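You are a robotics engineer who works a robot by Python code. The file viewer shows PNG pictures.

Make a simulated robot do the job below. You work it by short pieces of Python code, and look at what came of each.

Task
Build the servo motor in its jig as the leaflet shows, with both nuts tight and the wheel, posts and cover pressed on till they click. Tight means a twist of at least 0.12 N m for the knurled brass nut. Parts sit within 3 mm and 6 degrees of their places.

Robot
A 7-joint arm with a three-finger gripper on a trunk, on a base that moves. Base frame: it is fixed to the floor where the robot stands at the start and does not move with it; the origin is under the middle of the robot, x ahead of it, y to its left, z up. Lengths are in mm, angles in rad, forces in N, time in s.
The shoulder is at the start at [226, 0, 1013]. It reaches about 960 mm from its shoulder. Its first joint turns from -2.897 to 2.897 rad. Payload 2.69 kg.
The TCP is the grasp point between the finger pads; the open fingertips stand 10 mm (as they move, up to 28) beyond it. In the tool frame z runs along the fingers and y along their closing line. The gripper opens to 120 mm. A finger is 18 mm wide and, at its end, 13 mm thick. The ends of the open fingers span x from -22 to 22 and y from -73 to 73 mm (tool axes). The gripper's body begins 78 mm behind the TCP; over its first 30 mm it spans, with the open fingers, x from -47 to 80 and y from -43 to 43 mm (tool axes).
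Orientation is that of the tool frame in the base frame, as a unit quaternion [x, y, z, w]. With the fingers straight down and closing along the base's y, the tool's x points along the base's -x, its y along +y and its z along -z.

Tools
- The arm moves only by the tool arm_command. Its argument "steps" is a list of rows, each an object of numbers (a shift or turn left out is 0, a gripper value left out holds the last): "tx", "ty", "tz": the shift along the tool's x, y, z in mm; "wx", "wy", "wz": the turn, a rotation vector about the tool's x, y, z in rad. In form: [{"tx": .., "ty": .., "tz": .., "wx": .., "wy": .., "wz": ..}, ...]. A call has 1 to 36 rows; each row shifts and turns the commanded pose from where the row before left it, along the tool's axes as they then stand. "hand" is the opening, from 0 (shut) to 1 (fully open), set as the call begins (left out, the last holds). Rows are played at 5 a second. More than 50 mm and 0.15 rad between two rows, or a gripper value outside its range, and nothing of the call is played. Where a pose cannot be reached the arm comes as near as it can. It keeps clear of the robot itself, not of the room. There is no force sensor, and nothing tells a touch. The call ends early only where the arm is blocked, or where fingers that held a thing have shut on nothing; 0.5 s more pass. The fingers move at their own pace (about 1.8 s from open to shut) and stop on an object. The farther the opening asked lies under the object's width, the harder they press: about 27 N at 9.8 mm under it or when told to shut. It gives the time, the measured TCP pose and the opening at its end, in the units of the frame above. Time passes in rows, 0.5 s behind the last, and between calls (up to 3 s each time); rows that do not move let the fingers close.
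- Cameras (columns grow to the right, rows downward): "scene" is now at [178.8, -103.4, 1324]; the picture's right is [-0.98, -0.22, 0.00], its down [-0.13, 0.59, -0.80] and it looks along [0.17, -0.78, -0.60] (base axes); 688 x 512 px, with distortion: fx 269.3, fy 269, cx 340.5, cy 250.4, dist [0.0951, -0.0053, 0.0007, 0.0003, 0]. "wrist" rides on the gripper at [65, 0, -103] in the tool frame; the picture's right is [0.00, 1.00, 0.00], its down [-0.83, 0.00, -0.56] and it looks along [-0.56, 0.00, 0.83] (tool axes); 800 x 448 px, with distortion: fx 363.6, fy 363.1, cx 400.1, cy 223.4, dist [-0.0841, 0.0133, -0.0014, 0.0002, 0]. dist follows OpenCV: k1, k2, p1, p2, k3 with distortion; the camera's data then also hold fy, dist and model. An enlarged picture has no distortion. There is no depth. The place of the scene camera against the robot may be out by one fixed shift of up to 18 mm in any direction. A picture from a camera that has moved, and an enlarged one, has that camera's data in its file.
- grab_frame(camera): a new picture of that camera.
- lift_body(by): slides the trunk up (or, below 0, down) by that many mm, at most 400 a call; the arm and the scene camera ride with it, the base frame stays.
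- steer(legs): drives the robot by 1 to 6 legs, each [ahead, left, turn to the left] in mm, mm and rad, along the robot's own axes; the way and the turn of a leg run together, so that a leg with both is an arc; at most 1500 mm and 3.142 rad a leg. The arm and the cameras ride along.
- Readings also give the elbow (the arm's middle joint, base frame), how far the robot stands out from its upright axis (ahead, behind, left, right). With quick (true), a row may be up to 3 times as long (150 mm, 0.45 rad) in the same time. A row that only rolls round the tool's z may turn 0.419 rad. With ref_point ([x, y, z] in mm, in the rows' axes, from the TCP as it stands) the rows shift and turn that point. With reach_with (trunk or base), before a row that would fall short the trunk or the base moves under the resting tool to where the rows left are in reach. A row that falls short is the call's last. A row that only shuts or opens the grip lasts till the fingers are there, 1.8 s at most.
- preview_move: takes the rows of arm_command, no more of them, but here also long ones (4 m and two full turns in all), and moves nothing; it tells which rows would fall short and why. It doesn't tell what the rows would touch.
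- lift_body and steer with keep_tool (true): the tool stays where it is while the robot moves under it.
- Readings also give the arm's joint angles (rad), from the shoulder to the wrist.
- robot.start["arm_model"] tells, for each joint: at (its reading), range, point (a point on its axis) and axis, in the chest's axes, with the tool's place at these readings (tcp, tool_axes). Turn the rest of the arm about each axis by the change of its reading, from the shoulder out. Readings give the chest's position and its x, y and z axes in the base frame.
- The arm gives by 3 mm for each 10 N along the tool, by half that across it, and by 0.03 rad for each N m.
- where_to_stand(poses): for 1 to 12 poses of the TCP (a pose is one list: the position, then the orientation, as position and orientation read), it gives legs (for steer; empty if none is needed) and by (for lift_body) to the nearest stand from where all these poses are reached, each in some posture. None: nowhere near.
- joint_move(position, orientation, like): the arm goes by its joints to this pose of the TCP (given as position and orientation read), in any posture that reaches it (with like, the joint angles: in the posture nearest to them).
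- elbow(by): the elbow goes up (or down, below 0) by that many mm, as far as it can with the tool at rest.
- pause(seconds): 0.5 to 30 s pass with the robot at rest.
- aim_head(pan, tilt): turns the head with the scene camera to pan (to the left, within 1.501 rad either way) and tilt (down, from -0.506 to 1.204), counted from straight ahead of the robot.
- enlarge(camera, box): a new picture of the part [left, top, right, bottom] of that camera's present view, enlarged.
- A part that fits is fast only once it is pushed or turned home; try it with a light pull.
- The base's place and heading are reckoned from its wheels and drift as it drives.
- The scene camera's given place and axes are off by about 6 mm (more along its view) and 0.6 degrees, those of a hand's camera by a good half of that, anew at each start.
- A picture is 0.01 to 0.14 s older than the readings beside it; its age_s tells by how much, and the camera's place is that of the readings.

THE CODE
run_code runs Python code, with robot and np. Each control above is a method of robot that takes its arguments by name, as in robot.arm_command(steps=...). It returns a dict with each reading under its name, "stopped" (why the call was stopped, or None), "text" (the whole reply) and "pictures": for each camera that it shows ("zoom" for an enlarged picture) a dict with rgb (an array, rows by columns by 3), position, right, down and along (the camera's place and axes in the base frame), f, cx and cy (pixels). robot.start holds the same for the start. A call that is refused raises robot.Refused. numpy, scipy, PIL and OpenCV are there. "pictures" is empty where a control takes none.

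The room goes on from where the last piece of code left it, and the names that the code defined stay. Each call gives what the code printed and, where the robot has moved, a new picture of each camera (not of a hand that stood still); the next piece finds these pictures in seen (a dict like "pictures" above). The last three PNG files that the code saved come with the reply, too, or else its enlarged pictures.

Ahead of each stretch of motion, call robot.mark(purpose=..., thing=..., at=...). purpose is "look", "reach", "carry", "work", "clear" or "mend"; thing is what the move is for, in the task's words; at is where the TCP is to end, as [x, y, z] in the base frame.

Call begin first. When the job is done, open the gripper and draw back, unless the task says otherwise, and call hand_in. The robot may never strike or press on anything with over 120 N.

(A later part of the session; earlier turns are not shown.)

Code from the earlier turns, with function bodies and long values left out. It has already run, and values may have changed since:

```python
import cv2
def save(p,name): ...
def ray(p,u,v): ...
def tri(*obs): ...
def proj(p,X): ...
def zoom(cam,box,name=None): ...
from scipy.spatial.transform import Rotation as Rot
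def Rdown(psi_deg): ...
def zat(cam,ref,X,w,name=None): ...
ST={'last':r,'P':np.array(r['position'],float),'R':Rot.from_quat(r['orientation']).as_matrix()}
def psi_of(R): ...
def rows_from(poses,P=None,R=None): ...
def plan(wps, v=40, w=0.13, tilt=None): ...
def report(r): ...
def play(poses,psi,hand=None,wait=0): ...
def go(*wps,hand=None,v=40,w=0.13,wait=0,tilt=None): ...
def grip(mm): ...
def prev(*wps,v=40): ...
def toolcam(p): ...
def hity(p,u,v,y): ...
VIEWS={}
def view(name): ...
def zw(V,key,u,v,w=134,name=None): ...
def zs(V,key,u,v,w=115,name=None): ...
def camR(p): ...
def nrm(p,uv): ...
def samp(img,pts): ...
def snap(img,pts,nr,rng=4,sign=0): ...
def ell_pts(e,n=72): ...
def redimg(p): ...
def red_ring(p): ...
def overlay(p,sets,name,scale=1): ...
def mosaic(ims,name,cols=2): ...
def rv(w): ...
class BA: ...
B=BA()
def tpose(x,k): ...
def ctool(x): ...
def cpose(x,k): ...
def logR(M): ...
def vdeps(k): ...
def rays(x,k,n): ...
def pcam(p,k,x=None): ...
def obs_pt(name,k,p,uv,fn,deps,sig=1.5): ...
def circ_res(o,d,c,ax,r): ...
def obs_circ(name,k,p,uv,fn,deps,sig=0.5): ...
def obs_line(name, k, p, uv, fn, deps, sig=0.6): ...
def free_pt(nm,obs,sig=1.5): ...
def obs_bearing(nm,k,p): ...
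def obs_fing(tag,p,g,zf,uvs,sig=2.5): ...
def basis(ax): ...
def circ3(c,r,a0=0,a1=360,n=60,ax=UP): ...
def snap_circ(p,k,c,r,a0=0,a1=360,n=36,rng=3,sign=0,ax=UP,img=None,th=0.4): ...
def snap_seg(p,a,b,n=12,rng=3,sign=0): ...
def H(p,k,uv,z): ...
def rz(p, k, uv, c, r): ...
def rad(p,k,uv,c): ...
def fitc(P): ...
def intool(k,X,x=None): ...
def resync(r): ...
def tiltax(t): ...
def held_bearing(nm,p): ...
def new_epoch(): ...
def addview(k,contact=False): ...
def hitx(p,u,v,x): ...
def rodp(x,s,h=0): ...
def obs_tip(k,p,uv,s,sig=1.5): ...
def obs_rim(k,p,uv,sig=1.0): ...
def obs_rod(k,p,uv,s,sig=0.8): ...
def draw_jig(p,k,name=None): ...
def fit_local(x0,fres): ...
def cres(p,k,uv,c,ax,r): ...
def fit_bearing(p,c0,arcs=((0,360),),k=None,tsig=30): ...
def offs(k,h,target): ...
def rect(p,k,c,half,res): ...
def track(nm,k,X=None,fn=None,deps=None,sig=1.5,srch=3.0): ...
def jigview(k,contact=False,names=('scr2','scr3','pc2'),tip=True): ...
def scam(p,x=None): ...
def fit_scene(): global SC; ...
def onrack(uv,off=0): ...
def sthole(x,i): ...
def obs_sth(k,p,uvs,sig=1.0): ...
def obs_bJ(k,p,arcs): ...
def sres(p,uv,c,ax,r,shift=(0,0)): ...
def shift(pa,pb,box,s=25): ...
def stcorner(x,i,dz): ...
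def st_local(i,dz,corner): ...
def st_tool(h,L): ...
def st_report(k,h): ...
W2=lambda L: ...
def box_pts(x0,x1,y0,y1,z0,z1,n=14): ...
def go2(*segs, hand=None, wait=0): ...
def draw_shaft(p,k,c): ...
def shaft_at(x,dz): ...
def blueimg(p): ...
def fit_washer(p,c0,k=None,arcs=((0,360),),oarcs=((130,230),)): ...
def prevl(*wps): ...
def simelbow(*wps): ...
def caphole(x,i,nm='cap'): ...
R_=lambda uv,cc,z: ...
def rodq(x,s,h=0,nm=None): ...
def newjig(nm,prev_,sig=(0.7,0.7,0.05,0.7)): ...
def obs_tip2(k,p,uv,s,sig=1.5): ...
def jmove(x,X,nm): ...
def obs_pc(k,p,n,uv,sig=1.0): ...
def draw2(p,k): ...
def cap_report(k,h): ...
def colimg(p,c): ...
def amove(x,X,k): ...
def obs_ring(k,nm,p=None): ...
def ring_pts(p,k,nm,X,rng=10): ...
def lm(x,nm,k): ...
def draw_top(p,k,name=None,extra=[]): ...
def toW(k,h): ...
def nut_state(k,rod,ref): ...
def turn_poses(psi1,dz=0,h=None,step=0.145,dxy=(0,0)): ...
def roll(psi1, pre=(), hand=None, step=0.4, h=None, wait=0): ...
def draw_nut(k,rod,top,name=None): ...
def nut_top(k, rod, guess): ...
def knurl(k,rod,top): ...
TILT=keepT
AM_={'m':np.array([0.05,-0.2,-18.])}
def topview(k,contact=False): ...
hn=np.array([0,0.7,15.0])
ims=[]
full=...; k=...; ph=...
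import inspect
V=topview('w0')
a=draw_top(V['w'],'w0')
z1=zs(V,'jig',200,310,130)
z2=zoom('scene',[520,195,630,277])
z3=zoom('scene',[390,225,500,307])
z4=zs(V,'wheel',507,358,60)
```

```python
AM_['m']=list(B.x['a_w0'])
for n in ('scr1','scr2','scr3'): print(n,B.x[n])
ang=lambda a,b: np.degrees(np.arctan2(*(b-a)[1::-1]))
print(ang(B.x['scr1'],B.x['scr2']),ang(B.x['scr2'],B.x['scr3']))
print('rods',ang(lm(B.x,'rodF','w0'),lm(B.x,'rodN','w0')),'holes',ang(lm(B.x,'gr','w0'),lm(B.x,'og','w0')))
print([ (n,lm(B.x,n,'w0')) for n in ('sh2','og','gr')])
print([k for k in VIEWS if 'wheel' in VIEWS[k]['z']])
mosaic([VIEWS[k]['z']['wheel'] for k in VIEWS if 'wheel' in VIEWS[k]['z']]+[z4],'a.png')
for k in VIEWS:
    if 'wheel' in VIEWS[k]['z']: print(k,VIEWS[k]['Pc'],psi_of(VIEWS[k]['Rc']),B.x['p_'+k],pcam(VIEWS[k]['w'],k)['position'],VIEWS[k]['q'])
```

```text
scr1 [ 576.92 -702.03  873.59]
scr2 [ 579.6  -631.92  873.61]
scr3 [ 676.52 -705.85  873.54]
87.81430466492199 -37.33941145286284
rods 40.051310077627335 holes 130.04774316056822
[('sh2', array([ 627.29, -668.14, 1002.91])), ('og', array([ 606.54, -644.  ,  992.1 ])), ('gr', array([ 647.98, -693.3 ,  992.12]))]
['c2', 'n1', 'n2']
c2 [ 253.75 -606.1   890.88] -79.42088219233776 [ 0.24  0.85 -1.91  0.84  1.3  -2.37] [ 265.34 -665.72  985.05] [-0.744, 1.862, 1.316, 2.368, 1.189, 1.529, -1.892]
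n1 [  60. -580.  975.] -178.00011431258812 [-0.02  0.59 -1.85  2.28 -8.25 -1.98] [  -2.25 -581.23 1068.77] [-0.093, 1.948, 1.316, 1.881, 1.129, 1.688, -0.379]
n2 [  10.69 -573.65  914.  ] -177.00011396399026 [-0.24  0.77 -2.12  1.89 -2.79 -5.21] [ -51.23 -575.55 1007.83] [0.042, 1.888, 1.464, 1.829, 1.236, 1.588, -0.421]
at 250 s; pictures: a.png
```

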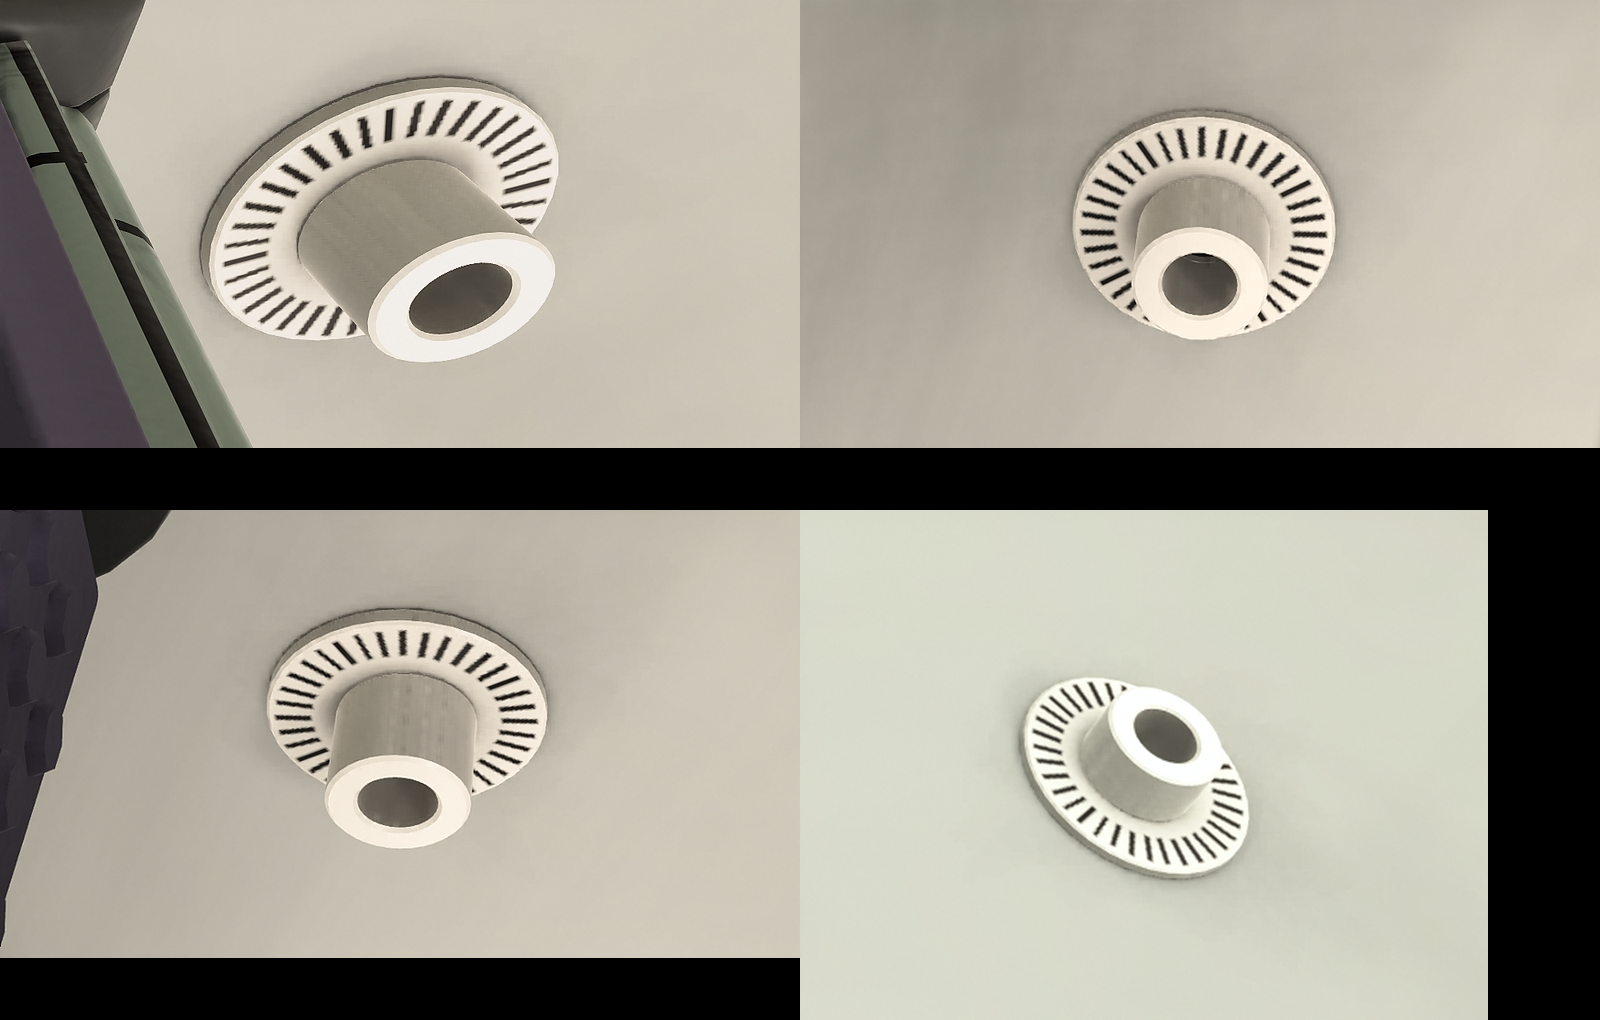

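```python
Z={k:VIEWS[k]['z']['wheel'] for k in ('c2','n1','n2')}
X,e=tri((pcam(Z['c2'],'c2'),461.5,298.5),(pcam(Z['n1'],'n1'),400,283.5),(pcam(Z['n2'],'n2'),398,292)); print(X,e)
print('hub r',rad(Z['n2'],'n2',(326,292),X),rad(Z['n2'],'n2',(471,292),X),rad(Z['n1'],'n1',(333,283),X),rad(Z['n1'],'n1',(468,283),X))
print('bore r',rad(Z['n2'],'n2',(358,292),X),rad(Z['n2'],'n2',(438,292),X))
print('disc r',rad(Z['n2'],'n2',(267,205),X),rad(Z['n2'],'n2',(548,205),X),rad(Z['n1'],'n1',(273,225),X),rad(Z['n1'],'n1',(536,225),X))
print('disc z',rz(Z['n2'],'n2',(405,98),X,15),rz(Z['n2'],'n2',(405,110),X,15),'hub foot',rz(Z['n2'],'n2',(405,163),X,7.5),'hub top',rz(Z['n2'],'n2',(400,246),X,7.5))
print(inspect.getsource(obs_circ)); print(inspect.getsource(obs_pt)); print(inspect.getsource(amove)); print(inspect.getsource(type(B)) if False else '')
print(hn, TILT)
```

```text
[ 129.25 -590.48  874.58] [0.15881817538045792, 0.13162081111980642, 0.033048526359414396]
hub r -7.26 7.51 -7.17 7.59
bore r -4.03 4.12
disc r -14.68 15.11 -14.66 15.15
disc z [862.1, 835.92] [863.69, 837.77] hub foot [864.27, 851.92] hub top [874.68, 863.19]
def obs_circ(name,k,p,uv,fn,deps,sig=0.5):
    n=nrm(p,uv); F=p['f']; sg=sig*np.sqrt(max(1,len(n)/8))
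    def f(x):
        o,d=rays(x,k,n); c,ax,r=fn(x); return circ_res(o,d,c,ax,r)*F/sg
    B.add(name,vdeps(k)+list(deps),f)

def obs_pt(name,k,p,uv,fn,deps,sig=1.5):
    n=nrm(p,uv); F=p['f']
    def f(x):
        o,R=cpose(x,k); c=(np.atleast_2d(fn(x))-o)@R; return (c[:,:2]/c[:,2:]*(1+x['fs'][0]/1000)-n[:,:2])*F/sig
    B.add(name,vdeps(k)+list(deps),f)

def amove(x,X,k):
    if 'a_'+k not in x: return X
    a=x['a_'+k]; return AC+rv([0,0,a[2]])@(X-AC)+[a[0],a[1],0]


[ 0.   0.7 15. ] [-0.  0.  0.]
at 250 s; pictures: none, as the robot has not moved
```

```python
WH=np.array([129.25,-590.4,874.6])
robot.mark(purpose="reach", thing="wheel", at=[129.3,-590.4,892])
tgt=WH-Rdown(220)@np.array([0,0.5,0])-np.array([0,0.8,0])
print(tgt)
wps=[[604.9,-690.05,1048,262],[590,-687,1064,261],[500,-668,1058,254],[200,-606,965,226],[tgt[0]+2,tgt[1]-0.5,925,220],[tgt[0],tgt[1],910,220]]
prev(*wps)
r=go2((wps[:1],15),(wps[1:],42))
V=view('w1'); addview('w1'); B.solve(['p_w1']); print(B.x['p_w1'])
u,v=proj(pcam(V['w'],'w1'),WH-[0,0,6]); z=zw(V,'wheel',u,v,180)
q=pcam(z,'w1'); overlay(z,[proj(q,circ3(WH,4.1)),proj(q,circ3(WH-[0,0,10.8],14.95))],'a.png')
```

```text
[ 129.57 -591.58  874.6 ]
15 every row is in reach
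t 254.2 cmd [ 129.57 -591.58  910.  ] 220.0 | meas-cmd [ 0.93 -1.62 -0.4 ] mrad [-0.88 -3.68 -0.24] | grip 23.8 stopped None
   q [-0.328, 1.902, 1.375, 2.128, 1.19, 1.555, -1.009] elbow [480.6, -672.9, 1137.5] chest [429.7, -235.8, 1013.3]
    ["joints allow a turn about the tool's z of: [4.014, -2.094]"]
[   3.32  -44.36  168.92 -134.58 -262.85   -3.66]
at 254 s; pictures: scene, wrist, a.png
```

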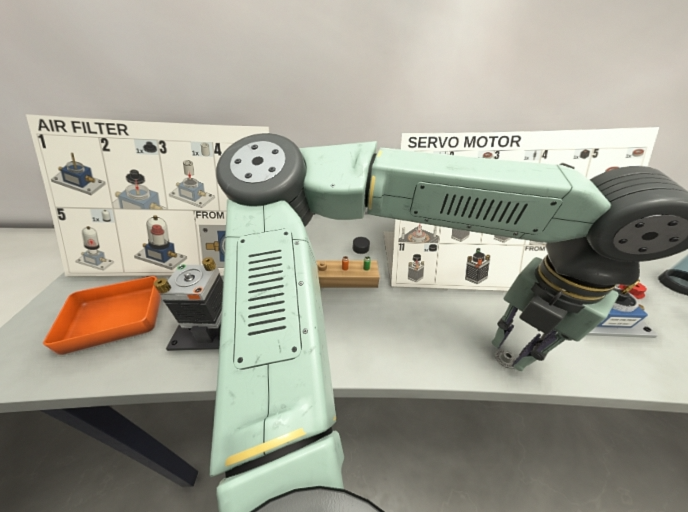

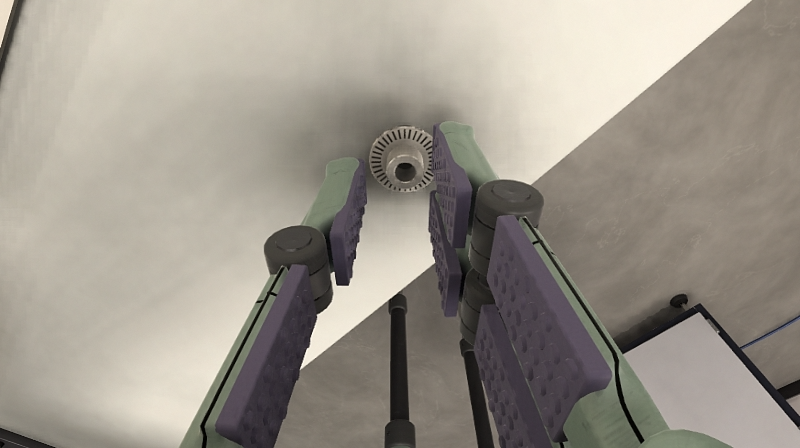

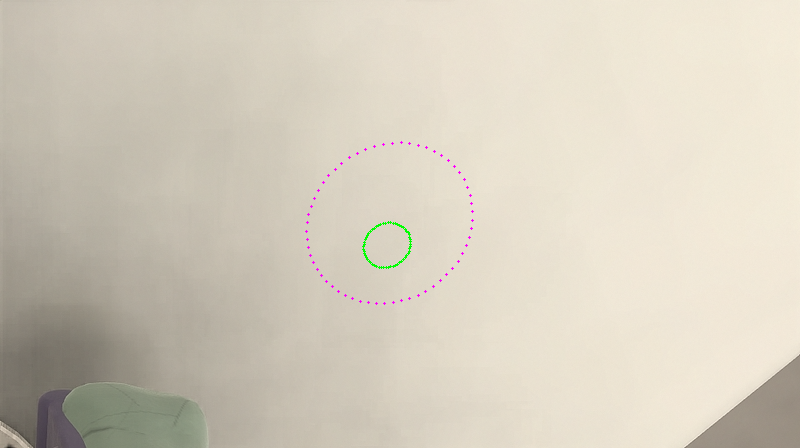

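```python
print(list(VIEWS)); print({k:type(v) for k,v in vars(B).items()})
for k,v in vars(B).items():
    if isinstance(v,dict): print(k,[n for n in v if 'w1' in n or 'w0' in n])
```

```text
['v1', 'v2', 'v3', 'v4', 'v5', 'v6', 'v7', 'v8', 'v9', 'v10', 'v11', 'v12', 'v13', 'v14', 'v15', 'v16', 'r1', 'r2', 'r3', 'r4', 'r5', 'r6', 'r7', 'r8', 's1', 's2', 's3', 's4', 's5', 's6', 'b1', 'b2', 'b3', 'b4', 'b5', 'b6', 'b7', 'b8', 'w1', 'w2', 'w3', 'w4', 'w5', 'c1', 'c2', 'c3', 'c4', 'c5', 'c6', 'n1', 'n2', 'n3', 'n4', 'n5', 'n6', 'n7', 'n8', 'n9', 'n10', 'n11', 'n12', 'n13', 'n14', 'n15', 'n16', 'n17', 'n18', 'n19', 'n20', 'm1', 'm2', 'm3', 'm4', 'm5', 'm6', 'm7', 'm8', 'm9', 'm10', 'm11', 'm12', 'm13', 'm14', 'm15', 'm16', 'm17', 'm18', 'w0']
{'x': <class 'dict'>, 'pr': <class 'dict'>, 'obs': <class 'dict'>, 'C': <class 'numpy.ndarray'>, 'idx': <class 'dict'>, 'sd': <class 'dict'>}
x ['p_w1', 'p_w0', 'a_w0']
pr ['a_w0']
obs ['pose_w1', 'peg@w1', 'wash@w1', 'pose_w0', 'og0@w0', 'og1@w0', 'gr0@w0', 'gr1@w0']
idx ['p_w1']
sd ['p_w1']
at 254 s; pictures: none, as the robot has not moved
```

```python
for n in ('peg@w1','wash@w1','pose_w1'): B.obs.pop(n)
B.x.pop('p_w1'); VIEWS['wh1']=VIEWS.pop('w1'); V=VIEWS['wh1']; addview('wh1'); B.solve(['p_wh1']); print(B.x['p_wh1'])
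z=zw(V,'wheel',402,165,180)
q=pcam(z,'wh1'); overlay(z,[proj(q,circ3(WH,4.1)),proj(q,circ3(WH-[0,0,10.8],14.95))],'a.png',2);
```

```text
[ 0.67 -0.49 -1.13 -0.48 -3.01 -0.37]
at 254 s; pictures: a.png
```

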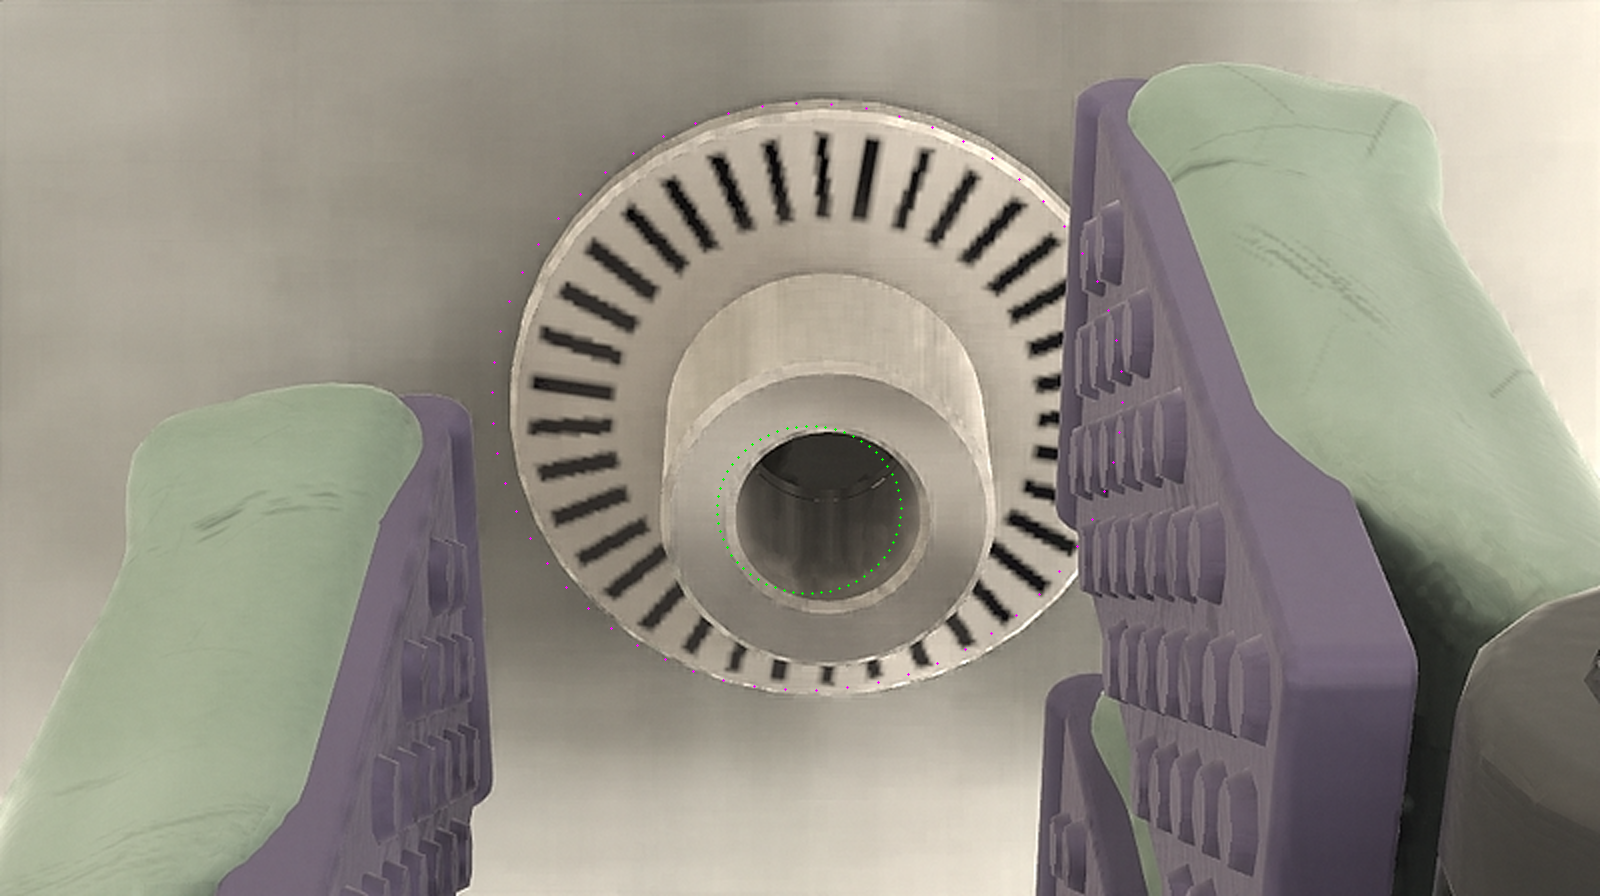

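```python
Z['wh1']=z
free_pt('wht',[('c2',Z['c2'],(461.5,298.5)),('n1',Z['n1'],(400,283.5)),('n2',Z['n2'],(398,292)),('wh1',z,(413.5,258))])
B.solve(['wht','p_wh1']); B.show('wht','p_wh1')
print(intool('wh1',B.x['wht']), offs('wh1',[0,0.5,17],B.x['wht']))
# slot centroids
def slots(p,lo=60,hi=900):
    g=cv2.cvtColor(p['rgb'],cv2.COLOR_RGB2GRAY); bh=cv2.morphologyEx(g,cv2.MORPH_BLACKHAT,np.ones((17,17),np.uint8))
    n,lab,st,c=cv2.connectedComponentsWithStats((bh>0.45*np.percentile(bh,99.7)).astype(np.uint8)); return c[(st[:,4]>lo)&(st[:,4]<hi)]
for k in Z:
    c=slots(Z[k],30); P=np.array([H(Z[k],k,uv,864.0) for uv in c]); d=np.linalg.norm(P[:,:2]-B.x['wht'][:2],axis=1); ok=abs(d-12)<1; print(k,ok.sum(),np.median(d[ok]),d[ok].std())
```

```text
wht [ 129.2  -590.47  874.6 ] +- [0.11 0.09 0.1 ]
p_wh1 [ 0.97 -1.25 -1.27 -0.89 -3.15 -0.48] +- [0.21 0.2  0.4  1.25 1.25 1.27]
[-0.53  2.73 34.13] [ -1.02   2.01 -17.13]
c2 28 12.139415602480089 0.16212224836394837
n1 28 11.985966559866142 0.2843983661670309
n2 28 12.011509462741218 0.24777805735449426
wh1 26 11.976100049535134 0.3509964405289093
at 254 s; pictures: none, as the robot has not moved
```

```python
P=ST['P']+np.array([-0.8,1.6,-17.7])
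r=go([*P,220],v=8)
def wheelview(k,contact=False):
    V=view(k); addview(k,contact); B.solve(['p_'+k]); z=zw(V,'wheel',400,182,180); return V,z
def bore_c(p,guess,rng=45):
    # centre of the hub's top face from its chamfer edges
    return guess
V,z=wheelview('wh2'); print(B.x['p_wh2'])
q=pcam(z,'wh2'); W_=B.x['wht']; overlay(z,[proj(q,circ3(W_,4.1)),proj(q,circ3(W_-[0,0,10.8],14.95))],'a.png',2);
```

```text
t 255.2 cmd [ 128.77 -589.98  892.3 ] 220.0 | meas-cmd [-0.87 -2.12 -1.6 ] mrad [-1.57 -1.81 -2.12] | grip 23.8 stopped None
   q [-0.319, 1.887, 1.415, 2.147, 1.225, 1.525, -1.023] elbow [481.5, -675.7, 1131.9] chest [429.7, -235.9, 1013.3]
    ["joints allow a turn about the tool's z of: [4.014, -2.094]"]
[-0.46 -0.63 -1.43 -1.6  -2.23 -0.97]
at 255 s; pictures: scene, wrist, a.png
```

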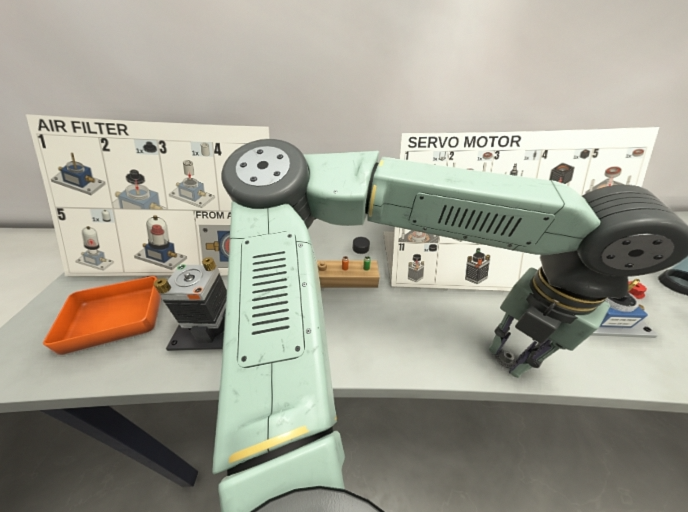

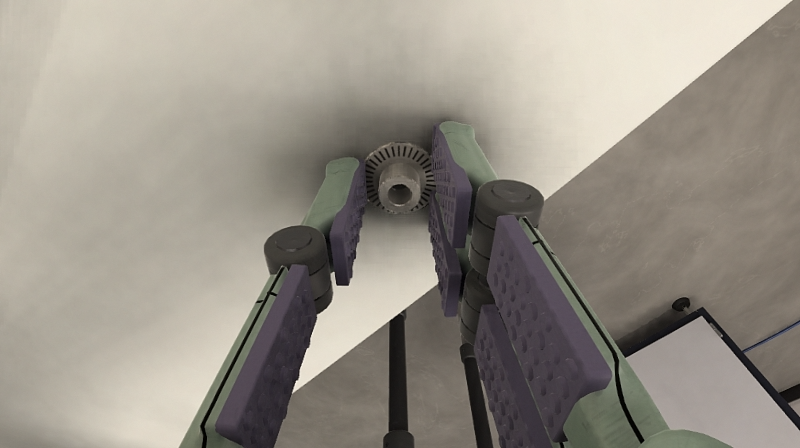

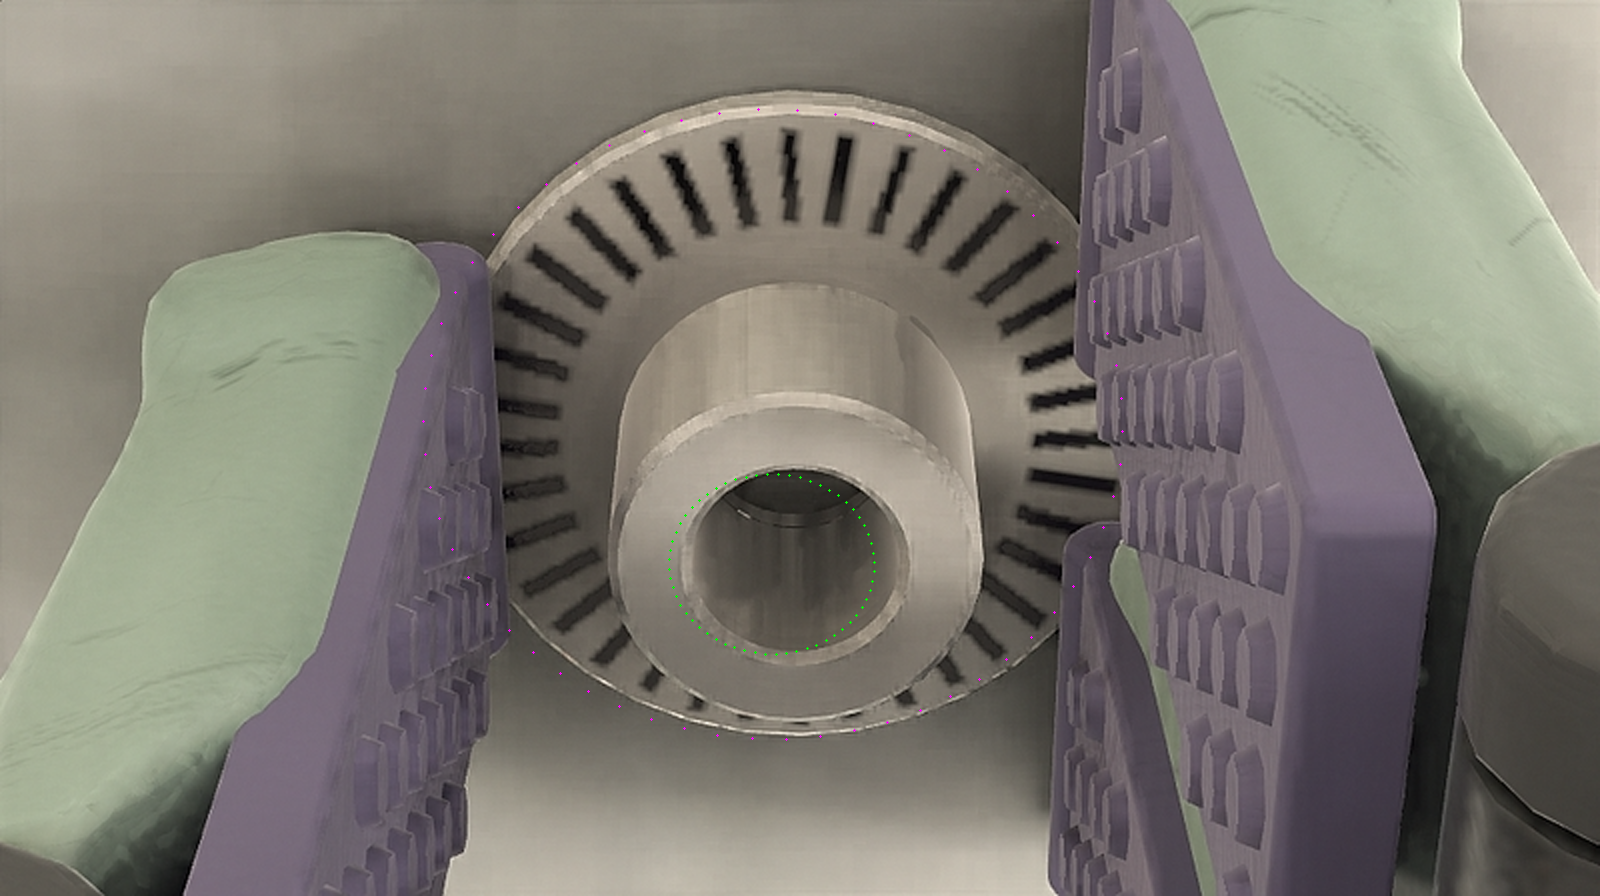

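```python
free_pt('wht',[('wh2',z,(397.5,280))]); B.solve(['p_wh2']); print(intool('wh2',B.x['wht']))
r=grip(7.5)
V,z=wheelview('wh3'); save(cv2.resize(z['rgb'],None,fx=2,fy=2,interpolation=cv2.INTER_CUBIC),'a.png'); zs(V,'wheel',507,355,70,'b.png');
```

```text
[-0.65  0.46 16.36]
t 256.0 cmd [ 128.77 -589.98  892.3 ] 220.0 | meas-cmd [-0.67 -2.12 -1.7 ] mrad [-1.57 -1.81 -2.12] | grip 13.4 stopped None
   q [-0.321, 1.887, 1.415, 2.149, 1.225, 1.525, -1.023] elbow [481.5, -675.7, 1131.9] chest [429.7, -235.9, 1013.3]
    ["joints allow a turn about the tool's z of: [4.014, -2.094]"]
at 256 s; pictures: scene, wrist, a.png, b.png
```

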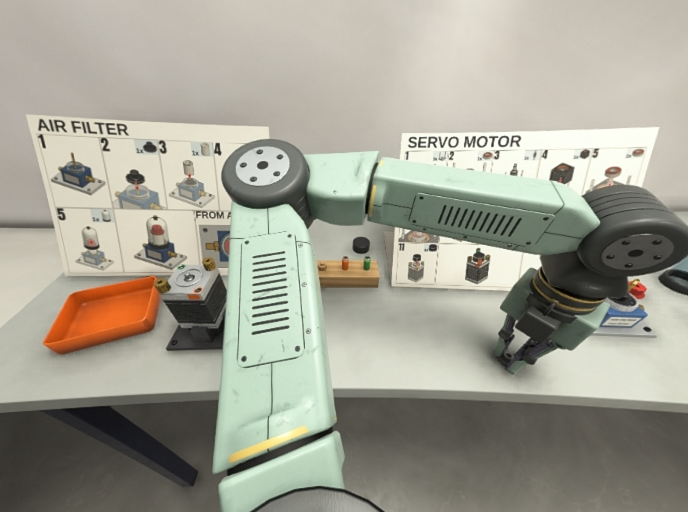

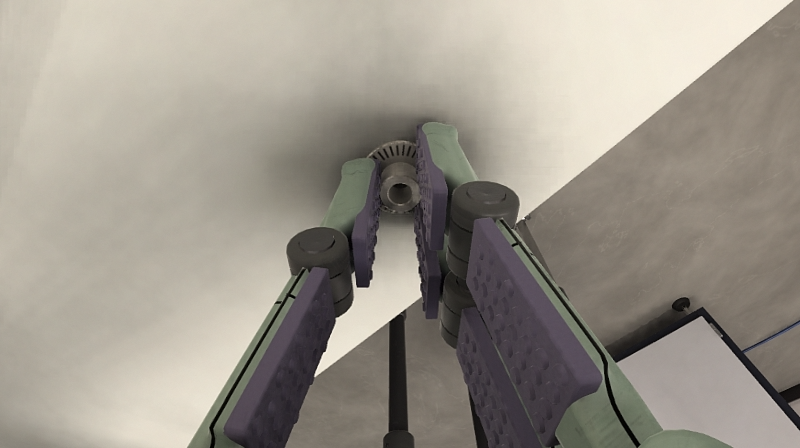

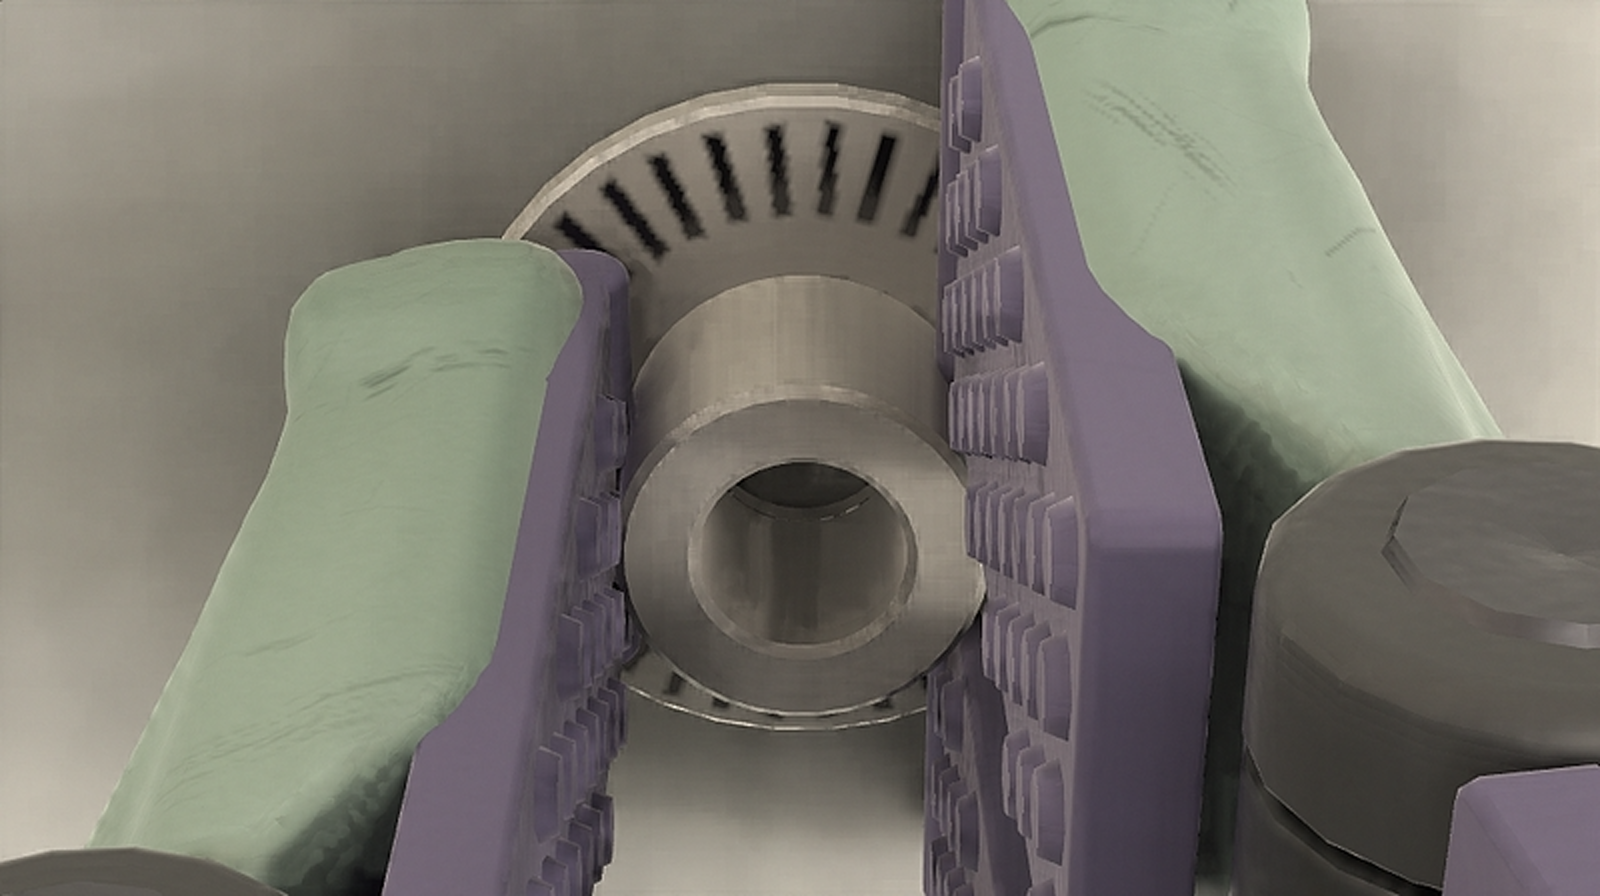

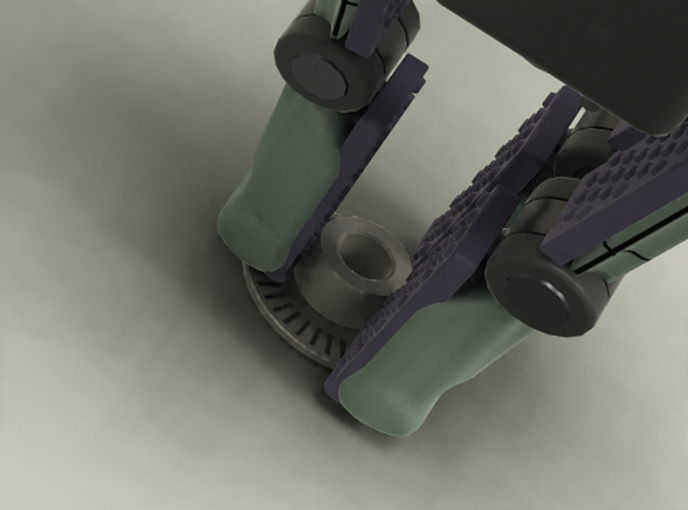

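```python
hw=np.array([-0.3,0.7,28.9]); S=lm(B.x,'sh2','w0')
tgt=S-(Rot.from_rotvec(TILT).as_matrix()@Rdown(220))@hw+np.array([0.3,0.1,1.2])+[0,0,5]; print(tgt)
robot.mark(purpose="carry", thing="wheel", at=[float(tgt[0]),float(tgt[1]),1023])
P=ST['P']
r=go2(([[P[0],P[1],P[2]+10,220]],5),([[P[0]+8,P[1]-2,940,220],[300,-620,1030,220],[520,-655,1068,220],[tgt[0]-8,tgt[1]+1,1062,220],[tgt[0],tgt[1],1050,220]],40),([[*tgt,220]],8))
V=topview('wh4'); print(B.x['p_wh4'],B.x['a_wh4']); z=zw(V,'wheel',400,182,180); print(shift(VIEWS['wh3']['z']['wheel'],z,(330,40,460,360)))
save(z,'a.png'); zs(V,'jig',190,270,70,'b.png');
```

```text
[ 627.89 -668.74 1038.01]
t 260.9 cmd [ 627.89 -668.74 1038.01] 220.0 | meas-cmd [-1.09 -1.26  0.39] mrad [-1.57 -1.81 -2.12] | grip 13.4 stopped None
   q [-1.677, 1.941, 1.096, 1.93, 1.04, 1.843, 0.403] elbow [757.0, -350.2, 1159.0] chest [430.2, -237.3, 1013.3]
    ["joints allow a turn about the tool's z of: [2.618, 0.0]"]
og 27 pts
gr 40 pts
[-0.51 -0.18 -0.35 -1.69 -2.19 -1.83] [  0.26  -0.59 -49.43]
(array([1, 0]), 0.76)
at 261 s; pictures: scene, wrist, a.png, b.png
```

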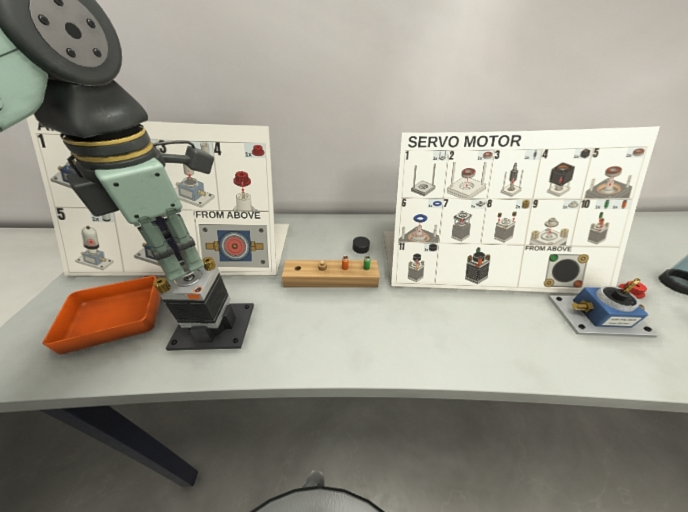

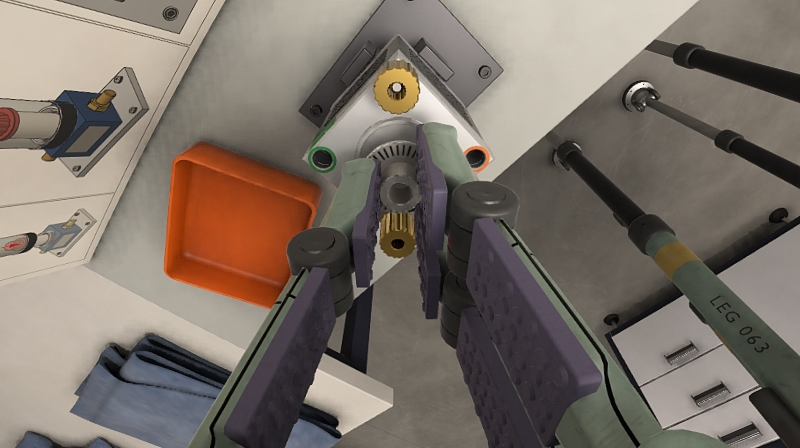

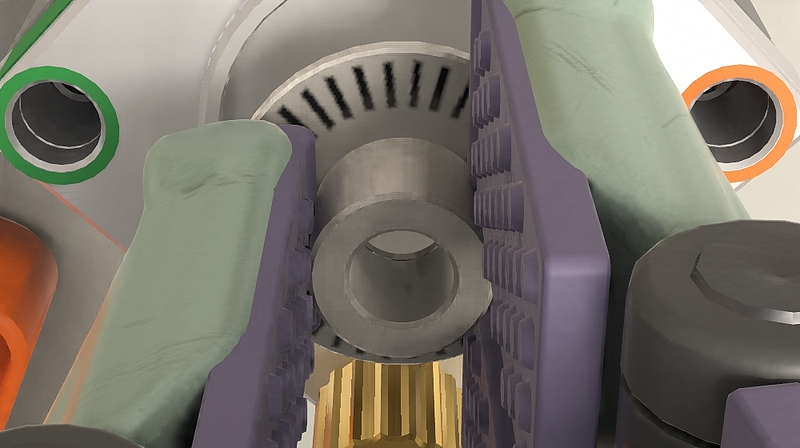

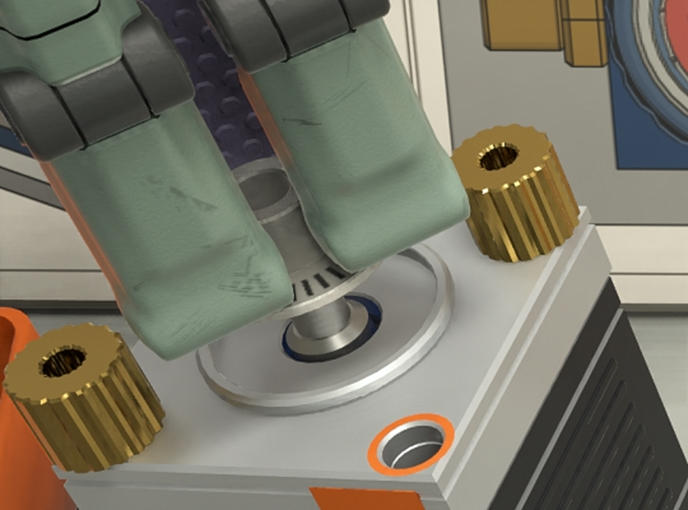

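```python
def tool_at(p,uv,z):
    o,d=ray(pcam(p,None),*uv); return o+d*(z-o[2])/d[2]
ht=tool_at(z,(401.7,277),16.3); print('top',ht)
# disc outline in the tool frame
for kk,zz in (('wh2',VIEWS['wh2']['z']['wheel']),('wh4',z)):
    c0=np.array([-0.3 if kk=='wh4' else -0.65,0.7 if kk=='wh4' else 0.46,27.0])
    c=slots(zz,30); Pp=np.array([tool_at(zz,uv,26.95) for uv in c]); d=np.linalg.norm(Pp[:,:2]-c0[:2],axis=1); ok=(abs(d-12.05)<0.6)&(Pp[:,0]>8)
    print(kk,ok.sum(),d[ok].round(2))
hw=np.array([ht[0],ht[1],28.85])
S=lm(B.x,'sh2','wh4'); C=(lm(B.x,'og','wh4')+lm(B.x,'gr','wh4'))/2
print(S,C,offs('wh4',hw,S),intool('wh4',S),intool('wh4',lm(B.x,'rodN','wh4')),intool('wh4',lm(B.x,'rodF','wh4')))
q=pcam(z,None); qq=pcam(z,'wh4')
overlay(z,[proj(q,circ3(ht,4.5)),proj(q,circ3(hw-[0,0,1.5],14.95)),proj(q,circ3(hw-[0,0,0.8],4.1)),proj(qq,circ3(S,3.95)),proj(qq,circ3(lm(B.x,'og','wh4'),6.04)),proj(qq,circ3(lm(B.x,'gr','wh4'),6.04))],'a.png',2);
```

```text
top [-0.33  0.86 16.3 ]
wh2 9 [12.02 11.99 11.94 11.99 12.03 11.98 11.97 12.09 11.94]
wh4 7 [12.01 12.06 12.14 12.5  12.   11.85 11.99]
[ 627.3  -668.27 1002.91] [ 627.27 -668.78  992.11] [ 0.23 -0.14 -5.9 ] [-0.43  0.61 34.75] [-32.7   -0.09  35.63] [31.69 -0.2  35.78]
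at 261 s; pictures: a.png
```

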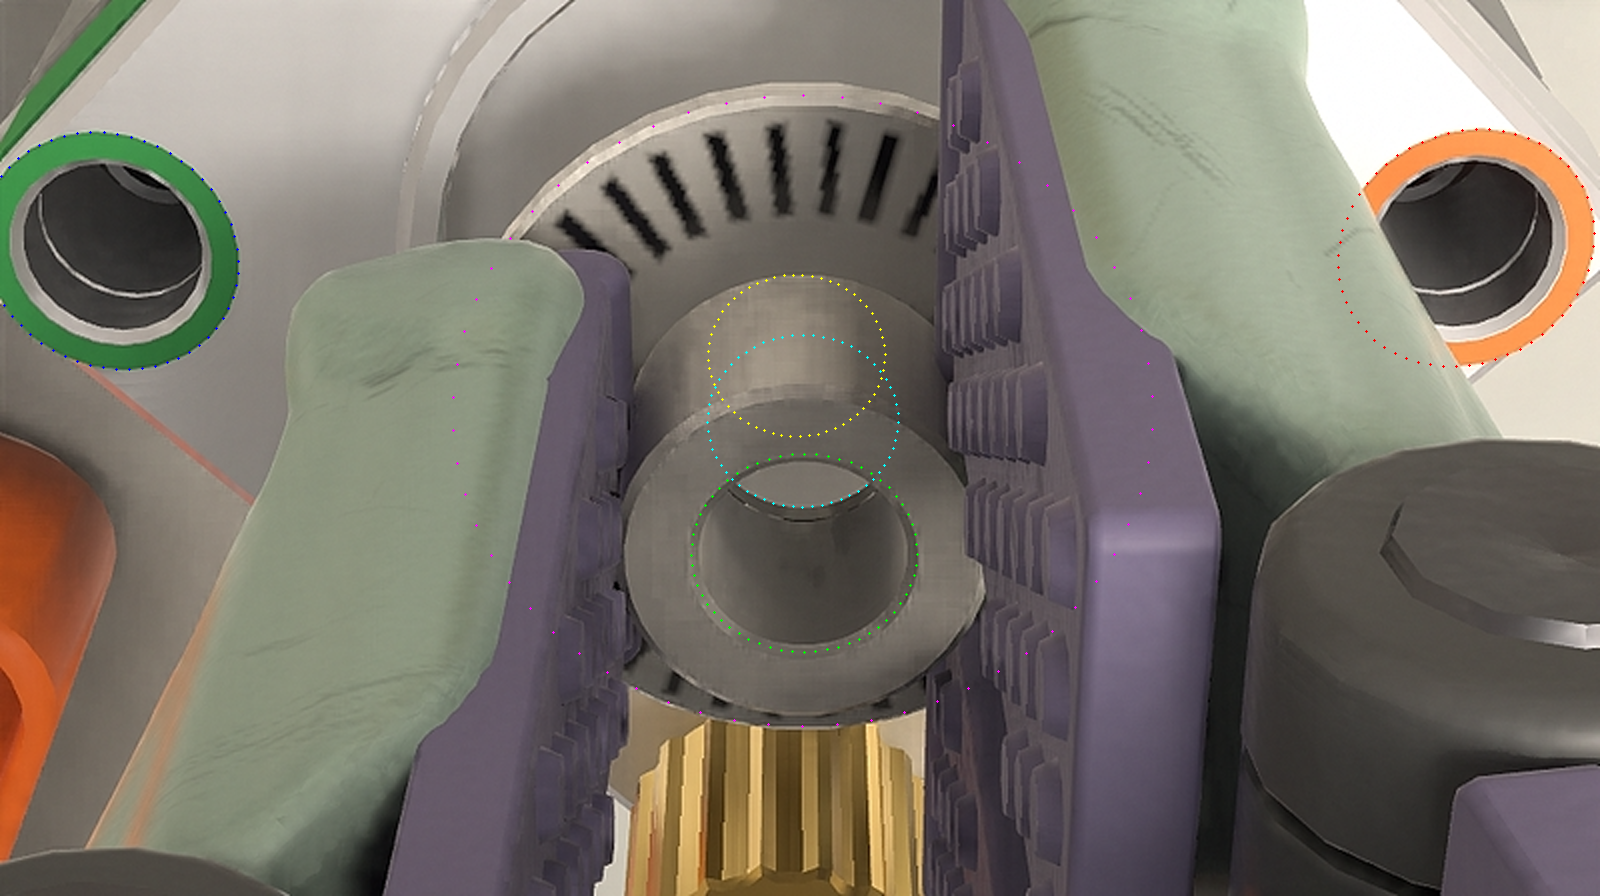

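```python
zz=V['z']['s_jig']; q=scam(zz); og=lm(B.x,'og','wh4')
du=np.array([411.5,444.5])-proj(q,og); print(du)
Cc=(S+C)/2
overlay(zz,[proj(q,circ3([Cc[0],Cc[1],994],3.95))+du,proj(q,circ3([Cc[0],Cc[1],996],3.95))+du,proj(q,circ3([C[0],C[1],992.1],7.1))+du,proj(q,circ3(og,6.04))+du,proj(q,circ3(toW('wh4',hw),14.95))+du],'a.png',2)
P=ST['P']+np.array([0.2,-0.35,-11.5])
r=go([P[0],P[1],P[2]+7,220],[*P,220],v=3)
V=topview('wh5'); print(B.x['p_wh5'],B.x['a_wh5']); z=zw(V,'wheel',400,182,180); print(shift(VIEWS['wh4']['z']['wheel'],z,(330,40,460,220)),toW('wh5',hw))
save(z,'b.png'); zs(V,'jig',190,270,70,'c.png');
```

```text
[-6.38 -0.38]
t 262.1 cmd [ 628.09 -669.09 1026.51] 220.0 | meas-cmd [ 0.11 -2.01 -1.11] mrad [-0.88 -3.68 -0.24] | grip 13.4 stopped None
   q [-1.681, 1.923, 1.114, 1.953, 1.058, 1.827, 0.398] elbow [757.0, -349.6, 1150.2] chest [430.2, -237.3, 1013.3]
    ["joints allow a turn about the tool's z of: [2.618, -0.175]"]
og 23 pts
gr 40 pts
[-0.03 -0.37 -0.98 -1.05 -2.76 -0.72] [  0.54  -0.72 -48.26]
(array([0, 0]), 0.95) [ 627.77 -668.65  996.68]
at 262 s; pictures: scene, wrist, a.png, b.png, c.png
```

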